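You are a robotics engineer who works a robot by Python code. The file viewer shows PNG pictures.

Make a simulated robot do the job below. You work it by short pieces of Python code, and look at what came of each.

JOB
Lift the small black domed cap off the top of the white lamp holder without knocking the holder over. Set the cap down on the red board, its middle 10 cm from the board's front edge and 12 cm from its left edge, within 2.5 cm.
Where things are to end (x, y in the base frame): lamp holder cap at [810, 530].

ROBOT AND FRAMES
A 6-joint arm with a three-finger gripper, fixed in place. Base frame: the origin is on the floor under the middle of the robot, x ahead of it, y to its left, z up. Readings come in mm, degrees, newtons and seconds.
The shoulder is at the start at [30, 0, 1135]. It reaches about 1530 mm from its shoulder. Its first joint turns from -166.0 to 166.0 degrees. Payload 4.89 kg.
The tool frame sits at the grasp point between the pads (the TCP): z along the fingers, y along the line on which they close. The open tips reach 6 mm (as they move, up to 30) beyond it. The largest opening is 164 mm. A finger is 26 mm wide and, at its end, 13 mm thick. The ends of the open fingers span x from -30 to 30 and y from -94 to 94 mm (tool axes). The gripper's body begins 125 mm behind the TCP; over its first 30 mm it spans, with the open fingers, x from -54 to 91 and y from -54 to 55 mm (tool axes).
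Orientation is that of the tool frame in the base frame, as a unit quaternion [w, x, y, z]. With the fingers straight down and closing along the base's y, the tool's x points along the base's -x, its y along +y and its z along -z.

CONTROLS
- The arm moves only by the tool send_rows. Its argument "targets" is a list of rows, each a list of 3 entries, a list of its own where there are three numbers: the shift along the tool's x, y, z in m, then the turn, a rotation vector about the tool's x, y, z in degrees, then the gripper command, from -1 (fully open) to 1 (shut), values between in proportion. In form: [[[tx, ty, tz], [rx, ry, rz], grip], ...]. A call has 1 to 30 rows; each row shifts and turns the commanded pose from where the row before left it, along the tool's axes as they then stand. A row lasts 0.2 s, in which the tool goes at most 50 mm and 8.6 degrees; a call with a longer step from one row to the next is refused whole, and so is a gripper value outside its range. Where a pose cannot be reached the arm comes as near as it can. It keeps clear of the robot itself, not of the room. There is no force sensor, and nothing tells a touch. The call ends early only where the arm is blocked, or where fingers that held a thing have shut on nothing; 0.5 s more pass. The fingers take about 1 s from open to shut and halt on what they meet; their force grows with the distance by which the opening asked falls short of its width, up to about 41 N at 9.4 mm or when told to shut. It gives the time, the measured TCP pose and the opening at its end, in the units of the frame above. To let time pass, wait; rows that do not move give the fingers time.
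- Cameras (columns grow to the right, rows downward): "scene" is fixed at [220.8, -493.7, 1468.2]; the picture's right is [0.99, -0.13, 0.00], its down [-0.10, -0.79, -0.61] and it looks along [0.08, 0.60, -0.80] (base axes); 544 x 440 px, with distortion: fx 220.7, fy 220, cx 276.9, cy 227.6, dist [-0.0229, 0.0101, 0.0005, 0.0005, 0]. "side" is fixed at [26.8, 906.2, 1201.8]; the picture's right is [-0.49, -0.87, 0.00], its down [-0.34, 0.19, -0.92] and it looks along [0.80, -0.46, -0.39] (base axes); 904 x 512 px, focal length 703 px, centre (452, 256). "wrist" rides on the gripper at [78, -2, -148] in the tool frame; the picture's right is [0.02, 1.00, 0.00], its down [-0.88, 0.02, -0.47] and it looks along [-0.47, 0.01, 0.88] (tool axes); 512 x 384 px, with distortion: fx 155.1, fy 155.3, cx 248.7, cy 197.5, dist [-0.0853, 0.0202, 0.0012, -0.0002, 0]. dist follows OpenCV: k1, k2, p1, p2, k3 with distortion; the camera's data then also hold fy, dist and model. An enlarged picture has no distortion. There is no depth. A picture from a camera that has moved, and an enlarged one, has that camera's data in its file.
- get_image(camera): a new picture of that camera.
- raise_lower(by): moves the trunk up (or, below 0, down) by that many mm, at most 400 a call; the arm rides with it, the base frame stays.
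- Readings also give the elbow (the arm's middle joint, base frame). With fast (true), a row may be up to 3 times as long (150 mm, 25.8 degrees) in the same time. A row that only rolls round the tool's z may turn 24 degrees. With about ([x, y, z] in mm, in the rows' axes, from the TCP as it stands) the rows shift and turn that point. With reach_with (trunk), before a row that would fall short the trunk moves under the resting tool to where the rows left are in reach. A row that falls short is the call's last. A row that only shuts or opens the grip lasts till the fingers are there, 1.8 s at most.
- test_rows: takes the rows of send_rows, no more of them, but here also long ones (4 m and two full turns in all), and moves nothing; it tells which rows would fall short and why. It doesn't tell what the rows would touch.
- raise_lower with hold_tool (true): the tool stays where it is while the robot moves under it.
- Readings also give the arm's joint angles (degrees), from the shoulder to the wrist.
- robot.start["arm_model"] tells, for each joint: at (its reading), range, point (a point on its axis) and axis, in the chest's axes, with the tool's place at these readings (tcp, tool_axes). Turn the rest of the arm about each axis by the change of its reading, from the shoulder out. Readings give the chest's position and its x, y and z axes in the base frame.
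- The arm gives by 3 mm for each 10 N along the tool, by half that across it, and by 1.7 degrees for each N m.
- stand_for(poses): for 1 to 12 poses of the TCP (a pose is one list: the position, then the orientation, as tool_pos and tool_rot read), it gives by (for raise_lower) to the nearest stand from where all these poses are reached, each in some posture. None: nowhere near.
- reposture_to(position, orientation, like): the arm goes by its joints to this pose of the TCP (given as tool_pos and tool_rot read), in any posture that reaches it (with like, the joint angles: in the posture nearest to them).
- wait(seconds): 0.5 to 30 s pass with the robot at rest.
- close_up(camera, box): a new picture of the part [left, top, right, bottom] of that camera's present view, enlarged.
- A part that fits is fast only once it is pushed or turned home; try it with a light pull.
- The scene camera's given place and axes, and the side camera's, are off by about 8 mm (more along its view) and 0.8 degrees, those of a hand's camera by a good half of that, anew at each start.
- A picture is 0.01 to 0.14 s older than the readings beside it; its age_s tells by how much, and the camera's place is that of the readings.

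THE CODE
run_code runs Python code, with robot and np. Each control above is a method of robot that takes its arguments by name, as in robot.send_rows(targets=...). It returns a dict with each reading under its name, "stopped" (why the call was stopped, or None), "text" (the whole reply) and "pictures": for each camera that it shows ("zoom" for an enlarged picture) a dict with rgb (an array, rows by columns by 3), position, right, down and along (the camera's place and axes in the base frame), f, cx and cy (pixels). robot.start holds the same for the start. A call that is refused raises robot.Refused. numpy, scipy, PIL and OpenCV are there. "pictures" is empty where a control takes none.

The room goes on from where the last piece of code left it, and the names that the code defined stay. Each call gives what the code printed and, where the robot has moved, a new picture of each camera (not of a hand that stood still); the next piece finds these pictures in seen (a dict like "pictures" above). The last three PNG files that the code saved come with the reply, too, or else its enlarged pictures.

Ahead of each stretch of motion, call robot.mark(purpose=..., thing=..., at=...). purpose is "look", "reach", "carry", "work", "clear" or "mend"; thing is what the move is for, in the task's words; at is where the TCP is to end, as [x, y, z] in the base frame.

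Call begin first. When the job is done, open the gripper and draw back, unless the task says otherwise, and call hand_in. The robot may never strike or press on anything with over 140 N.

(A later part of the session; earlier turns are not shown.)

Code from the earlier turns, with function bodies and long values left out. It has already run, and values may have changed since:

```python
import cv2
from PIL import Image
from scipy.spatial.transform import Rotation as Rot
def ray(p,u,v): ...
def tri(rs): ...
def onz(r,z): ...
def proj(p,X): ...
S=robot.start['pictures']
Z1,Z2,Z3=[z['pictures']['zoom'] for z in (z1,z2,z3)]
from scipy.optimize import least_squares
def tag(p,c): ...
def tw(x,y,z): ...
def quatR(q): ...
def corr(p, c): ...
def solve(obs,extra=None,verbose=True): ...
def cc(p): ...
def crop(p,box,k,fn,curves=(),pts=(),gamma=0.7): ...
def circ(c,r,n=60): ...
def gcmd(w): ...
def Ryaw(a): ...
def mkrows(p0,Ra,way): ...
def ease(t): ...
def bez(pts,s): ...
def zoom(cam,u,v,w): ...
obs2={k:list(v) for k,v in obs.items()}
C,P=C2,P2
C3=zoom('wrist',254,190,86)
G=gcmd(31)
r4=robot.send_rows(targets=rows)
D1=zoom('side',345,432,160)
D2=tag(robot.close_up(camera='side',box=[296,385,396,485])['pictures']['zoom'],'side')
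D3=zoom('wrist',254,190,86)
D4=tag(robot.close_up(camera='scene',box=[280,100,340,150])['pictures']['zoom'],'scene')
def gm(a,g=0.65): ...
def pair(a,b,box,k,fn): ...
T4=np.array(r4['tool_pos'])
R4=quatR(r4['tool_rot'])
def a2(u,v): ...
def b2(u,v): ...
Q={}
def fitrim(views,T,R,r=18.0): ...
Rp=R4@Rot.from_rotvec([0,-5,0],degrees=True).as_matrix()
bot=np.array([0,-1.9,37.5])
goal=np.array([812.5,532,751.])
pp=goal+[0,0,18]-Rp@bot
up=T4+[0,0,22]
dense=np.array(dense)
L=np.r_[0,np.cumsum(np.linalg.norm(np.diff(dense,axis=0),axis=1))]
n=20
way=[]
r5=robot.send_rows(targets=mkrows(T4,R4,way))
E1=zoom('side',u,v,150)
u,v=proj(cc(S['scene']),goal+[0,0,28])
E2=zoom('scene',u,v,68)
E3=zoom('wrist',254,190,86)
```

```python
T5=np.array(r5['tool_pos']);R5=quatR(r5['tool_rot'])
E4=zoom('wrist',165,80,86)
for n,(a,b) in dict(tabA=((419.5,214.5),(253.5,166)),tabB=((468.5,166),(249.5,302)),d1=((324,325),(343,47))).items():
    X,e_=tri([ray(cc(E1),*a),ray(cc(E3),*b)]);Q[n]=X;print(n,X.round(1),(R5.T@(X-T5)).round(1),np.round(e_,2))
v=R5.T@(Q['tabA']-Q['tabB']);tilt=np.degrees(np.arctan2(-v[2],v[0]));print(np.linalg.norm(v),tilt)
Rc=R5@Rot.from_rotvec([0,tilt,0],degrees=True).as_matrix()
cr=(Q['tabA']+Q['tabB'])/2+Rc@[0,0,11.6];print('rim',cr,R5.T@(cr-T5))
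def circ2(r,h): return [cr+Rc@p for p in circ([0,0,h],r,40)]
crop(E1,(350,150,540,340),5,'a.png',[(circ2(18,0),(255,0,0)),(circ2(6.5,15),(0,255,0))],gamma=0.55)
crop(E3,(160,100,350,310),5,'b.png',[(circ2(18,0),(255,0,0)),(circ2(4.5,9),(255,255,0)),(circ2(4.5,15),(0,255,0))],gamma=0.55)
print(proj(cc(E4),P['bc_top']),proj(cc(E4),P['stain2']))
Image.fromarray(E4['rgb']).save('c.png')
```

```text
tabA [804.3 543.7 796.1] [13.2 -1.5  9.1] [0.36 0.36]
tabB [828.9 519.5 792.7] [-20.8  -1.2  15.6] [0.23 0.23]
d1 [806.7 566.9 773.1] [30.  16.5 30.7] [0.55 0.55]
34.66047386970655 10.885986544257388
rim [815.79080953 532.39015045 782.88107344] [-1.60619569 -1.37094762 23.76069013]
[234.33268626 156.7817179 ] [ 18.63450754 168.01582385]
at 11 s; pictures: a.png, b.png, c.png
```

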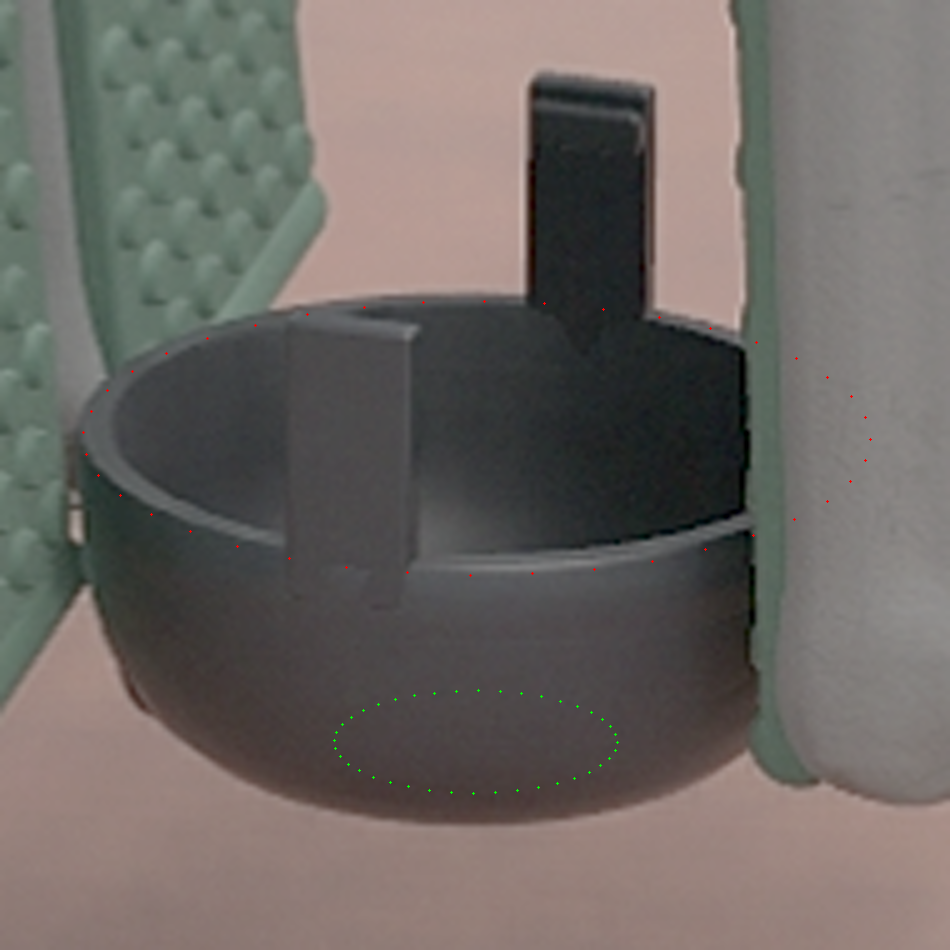

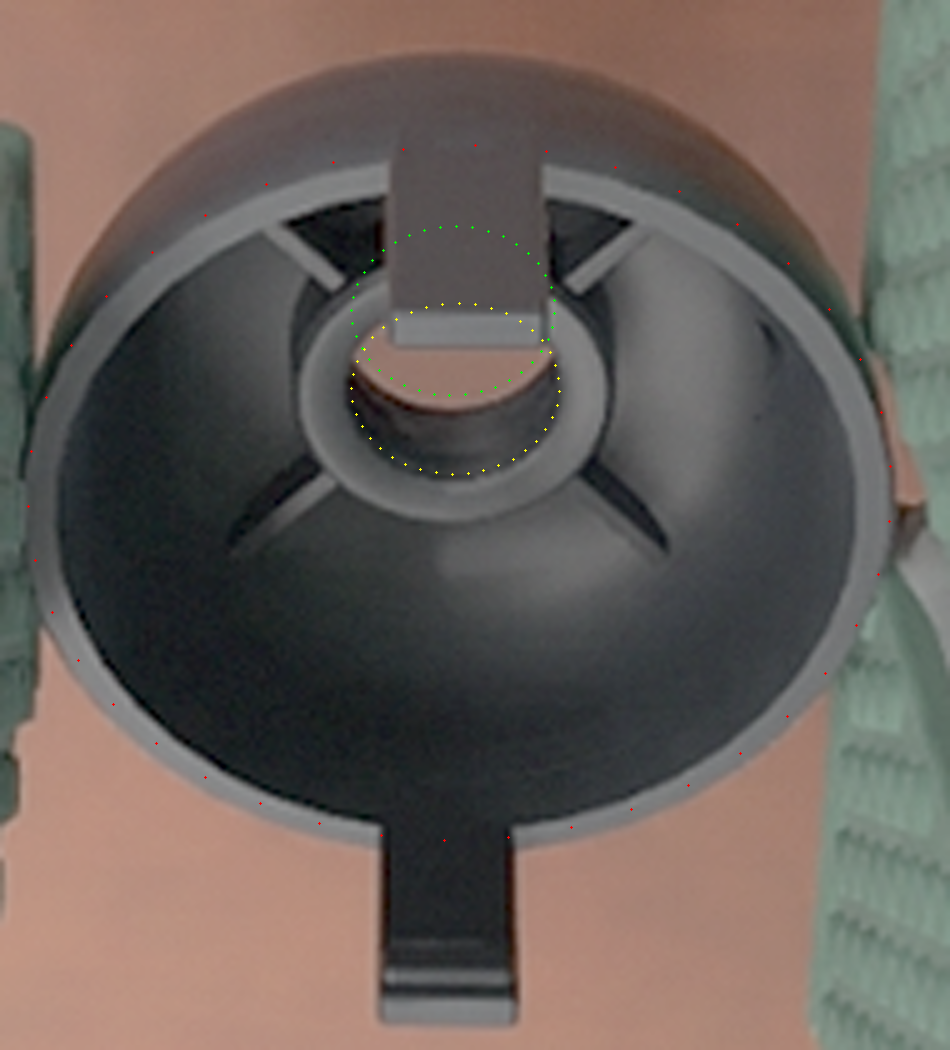

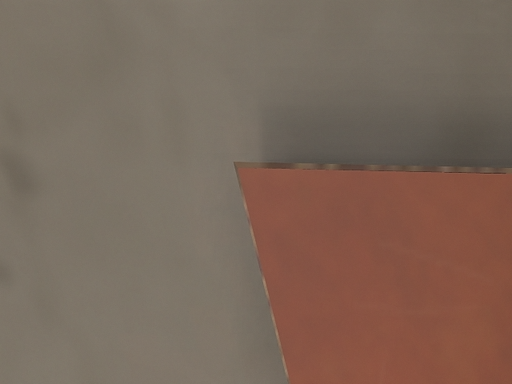

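```python
obs3={k:list(v) for k,v in obs2.items()}
obs3['bc_top']+=[(E4,234,162,1.5)]
obs3['g_d1']=[(E1,324,325,2),(E3,343,47,1.5)]
obs3['g_d4']=[(E1,415,194,2),(E3,323,304,1.5),(E2,331,225,1.5)]
obs3['g_tA']=[(E1,419.5,214.5,1.5),(E3,253.5,166,1)]
obs3['g_tB']=[(E1,468.5,166,1.5),(E3,249.5,302,1)]
obs3['h_d1']=[(D1,271,279,2),(D3,343,47,1.5)]
obs3['h_tA']=[(D2,*a2(729,191),1.5),(D3,*b2(1031,408),1)]
obs3['h_tB']=[(D2,*a2(875,51),1.5),(D3,*b2(1019,816),1)]
def ex(C,P,x):
    return np.concatenate([(R5.T@(P['g_'+k]-T5)-R4.T@(P['h_'+k]-T4))/0.8 for k in('d1','tA','tB')])
C3_,P3,x3=solve(obs3,ex,verbose=False)
print(x3[25:27])
for n in P3:
    if n[:2] in('g_','h_','bc','bb'): print(n,P3[n].round(1),[ (proj(corr(p,C3_[p['cam']]),P3[n])-[u,v]).round(1).tolist() for p,u,v,_ in obs3[n]])
cr=(P3['g_tA']+P3['g_tB'])/2+Rc@[0,0,11.4];print('rim',cr,'bottom',cr+Rc@[0,0,14.5])
e=(P3['bb_top']-P3['bc_top']);e/=np.linalg.norm(e);f=np.array([e[1],-e[0],0]);print('target',P3['bc_top']+100*e+120*f)
```

```text
[739.84674221 750.97784601]
bc_top [659.5 548.1 751. ] [[-0.1, 1.1], [0.7, -0.3], [0.1, -0.2], [0.1, 0.0], [-0.6, -0.1], [0.1, 0.0]]
bc_bot [659.5 547.8 739.8] [[-0.3, 0.4], [-0.5, -0.6], [-0.7, -1.2], [0.4, 0.8]]
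bb_top [1037.9  925.   751. ] [[0.1, -0.8], [0.6, -0.9], [0.3, -1.3]]
g_d1 [806.3 566.7 774.1] [[1.7, -0.2], [0.5, 0.3]]
g_d4 [848.  524.5 780. ] [[-1.2, -1.1], [-0.7, -0.5], [0.7, 0.9]]
g_tA [804.  543.6 797. ] [[0.4, -0.0], [-0.0, 0.2]]
g_tB [828.5 519.5 793.6] [[-0.5, 0.3], [-0.3, 0.4]]
h_d1 [569.3 755.1 789.5] [[2.4, -0.2], [1.6, -1.3]]
h_tA [568.3 730.4 811.1] [[-0.3, 0.0], [0.0, -0.2]]
h_tB [592.3 706.7 804.6] [[-0.2, 0.0], [0.1, -0.2]]
rim [815.42651768 532.37154654 783.94097688] bottom [814.41856546 533.39809642 769.51252486]
target [815.06124837 533.63964733 750.99383338]
at 11 s; pictures: none, as the robot has not moved
```

```python
C,P=C3_,P3
dw=np.array([-1.5,-1.0,-18.2]);d=R5.T@dw
robot.mark(purpose='carry',thing='lamp holder cap',at=(T5+dw).round(1).tolist())
rows=[[(d*k/1000).tolist(),[0,0,0],G] for k in (0.2,0.33,0.27,0.14,0.06)]
r6=robot.send_rows(targets=rows);print(r6['text'])
u,v=proj(cc(S['side']),goal+[0,0,15]);F1=zoom('side',u,v,150)
u,v=proj(cc(S['scene']),goal+[0,0,15]);F2=zoom('scene',u,v,68)
F3=zoom('wrist',254,190,86)
```

```text
time_s: 12.0
tool_pos: [811.2, 534.9, 790.0]
tool_rot: [0.041, 0.382, 0.923, -0.018]
grip_width: 36.1
joint angles: [-36.0, 53.1, 0.0, 137.8, -5.0, 89.2, 81.0]
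elbow: [413.1, 279.7, 1490.7]
joints allow a turn about the tool's z of: [90.0, -250.0]
trunk travel left (down, up): [-182.0, 208.0]
chest position: [-2.3, 0.4, 1135.0]
chest axes: [[1.0, 0.0, 0.0001], [0.0, 1.0, 0.0001], [-0.0001, -0.0001, 1.0]]
at 12 s; pictures: scene, wrist, side, 047_zoom.png, 048_zoom.png, 049_zoom.png
```

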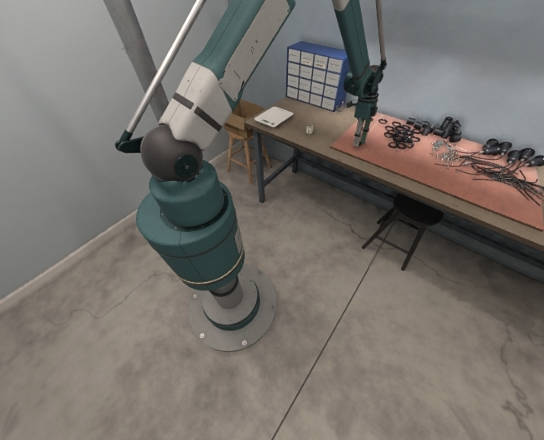

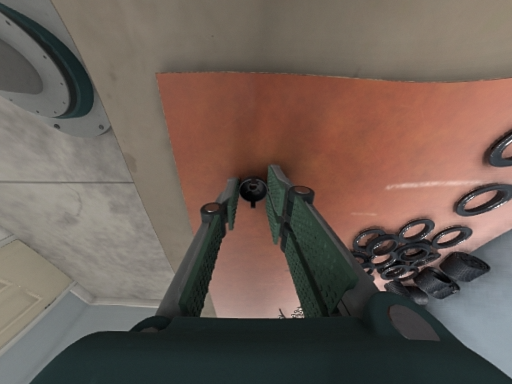

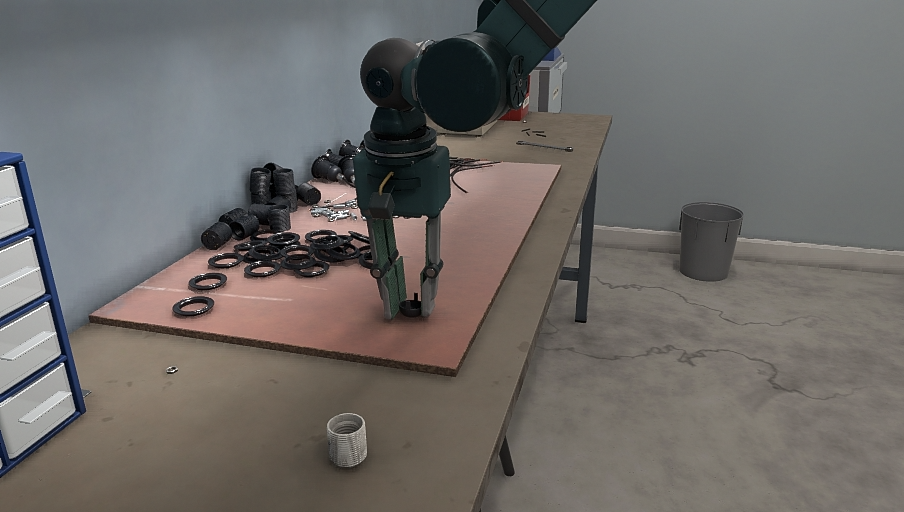

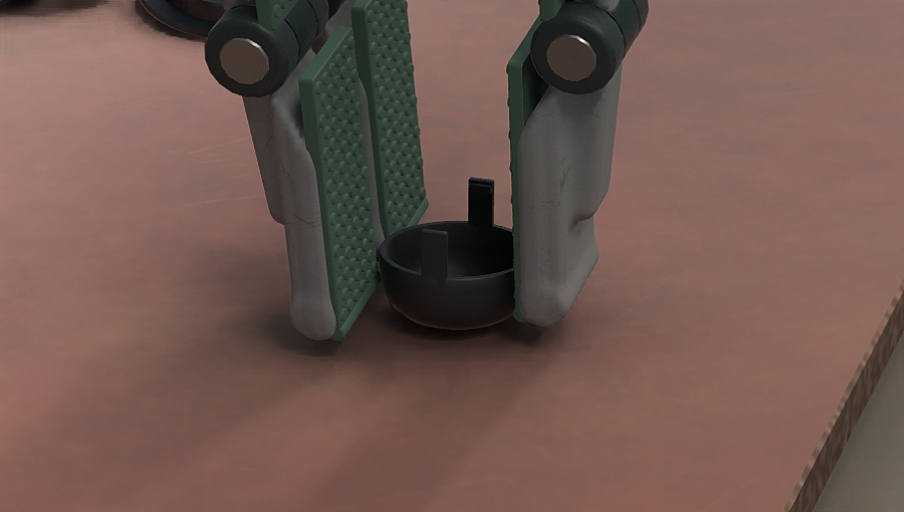

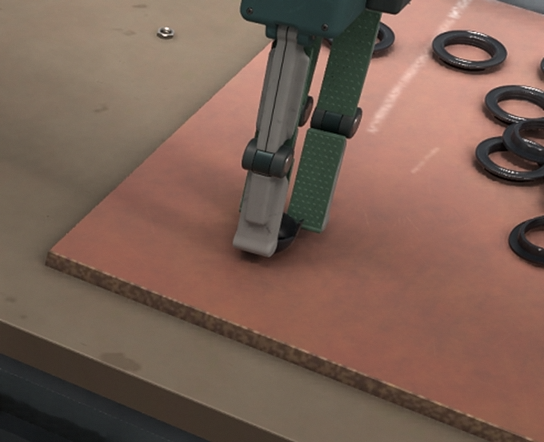

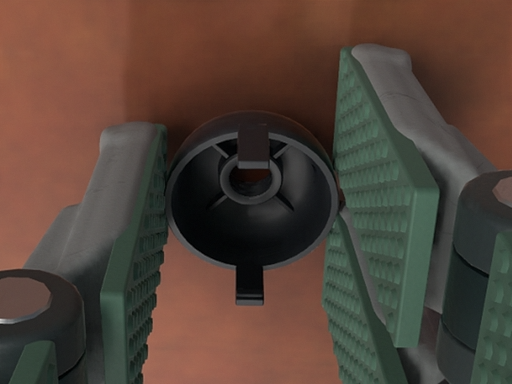

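```python
T6=np.array(r6['tool_pos']);R6=quatR(r6['tool_rot'])
end=T6+[0,0,130]
robot.mark(purpose='clear',thing='lamp holder cap',at=end.round(1).tolist())
rows=[[[0,0,0],[0,0,0],gcmd(40)],[[0,0,0],[0,0,0],gcmd(60)]]
n=7
rows+=mkrows(T6,R6,[(T6+(end-T6)*ease(i/n),R6,gcmd(60 if i<3 else 90)) for i in range(1,n+1)])
r7=robot.send_rows(targets=rows);print(r7['text'])
u,v=proj(cc(S['side']),goal+[0,0,15]);H1=zoom('side',u,v,150)
pw=tag(r7['pictures']['wrist'],'wrist')
u,v=proj(cc(pw),goal+[0,0,15]);H3=zoom('wrist',u,v,86)
H2=tag(robot.close_up(camera='side',box=[296,385,396,485])['pictures']['zoom'],'side')
```

```text
time_s: 15.3
tool_pos: [811.3, 535.9, 919.8]
tool_rot: [0.041, 0.382, 0.923, -0.018]
grip_width: 90.0
joint angles: [-36.0, 44.5, 0.0, 128.7, -5.0, 89.3, 81.1]
elbow: [366.0, 245.8, 1556.3]
joints allow a turn about the tool's z of: [90.0, -250.0]
trunk travel left (down, up): [-182.0, 208.0]
chest position: [-2.3, 0.5, 1134.9]
chest axes: [[1.0, 0.0, 0.0001], [0.0, 1.0, 0.0], [-0.0001, 0.0, 1.0]]
Traceback (most recent call last):
  File "code23", line 10, in <module>
    pw=tag(r7['pictures']['wrist'],'wrist')
           ~~~~~~~~~~~~~~^^^^^^^^^
KeyError: 'wrist'
at 15 s; pictures: scene, wrist, side, 052_zoom.png
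```

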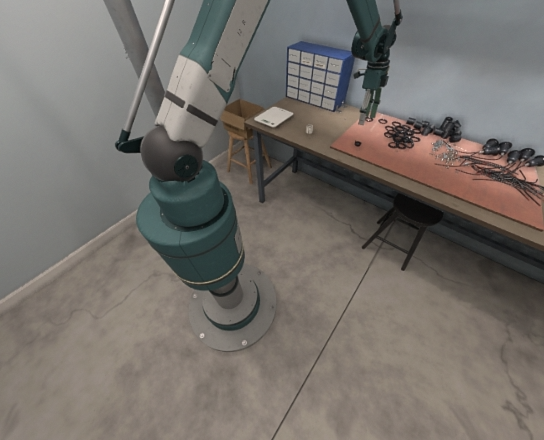

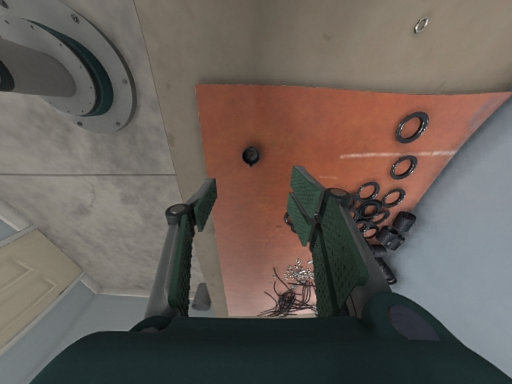

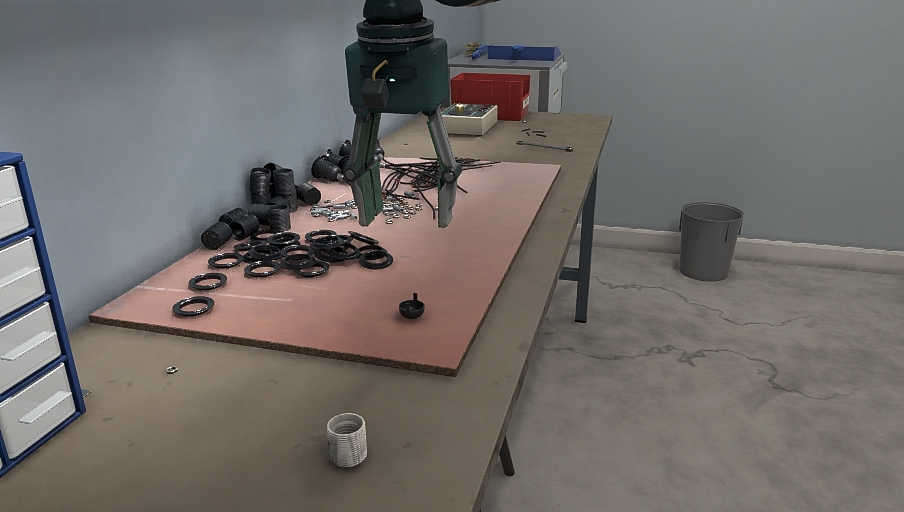

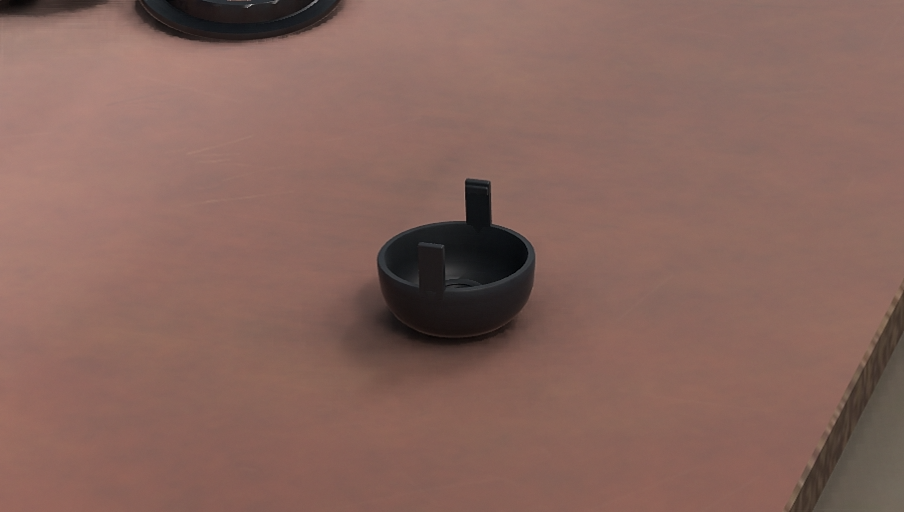

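```python
pw=tag(seen['wrist'],'wrist')
X,e_=tri([ray(cc(H1),456.5,256.5),ray(cc(pw),250.7,155.5)])
print(X,e_,'from front',(X-P['bc_top'])@e,'from left',(X-P['bc_top'])@f)
H3=zoom('wrist',251,156,86);print(proj(cc(H3),X))
u,v=proj(cc(S['side']),goal+[0,0,15]);H4=zoom('side',u,v,150)
H2=tag(robot.close_up(camera='side',box=[296,385,396,485])['pictures']['zoom'],'side')
```

```text
[810.47808346 532.69576727 767.22026985] [np.float64(0.5255811616637535), np.float64(0.5255811616636896)] from front 96.08518531590377 from left 117.43432264426714
[252.12532631 196.89990982]
at 15 s; pictures: 054_zoom.png, 055_zoom.png, 056_zoom.png
```

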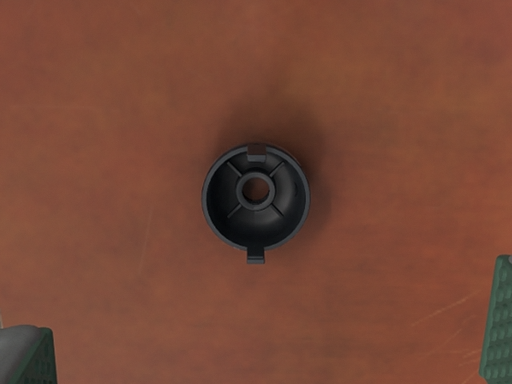

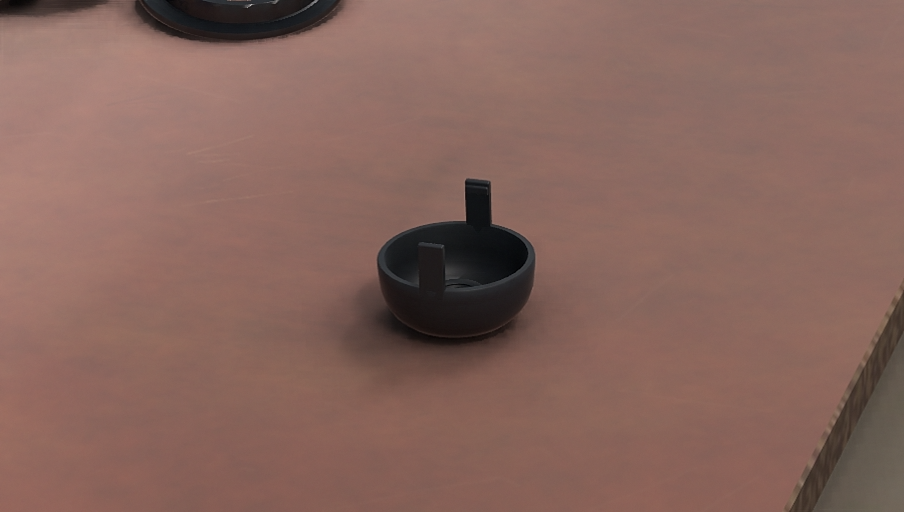

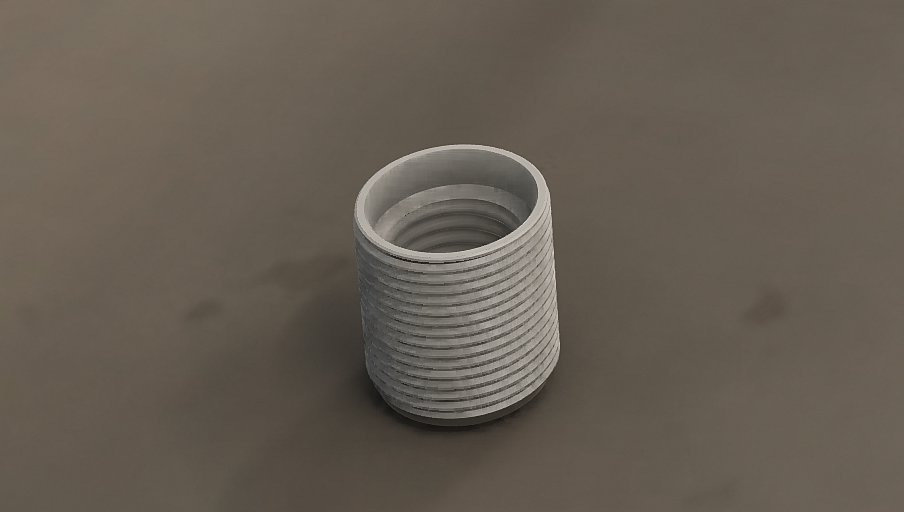

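Request:
hand_in()

```text
Handed in.
```

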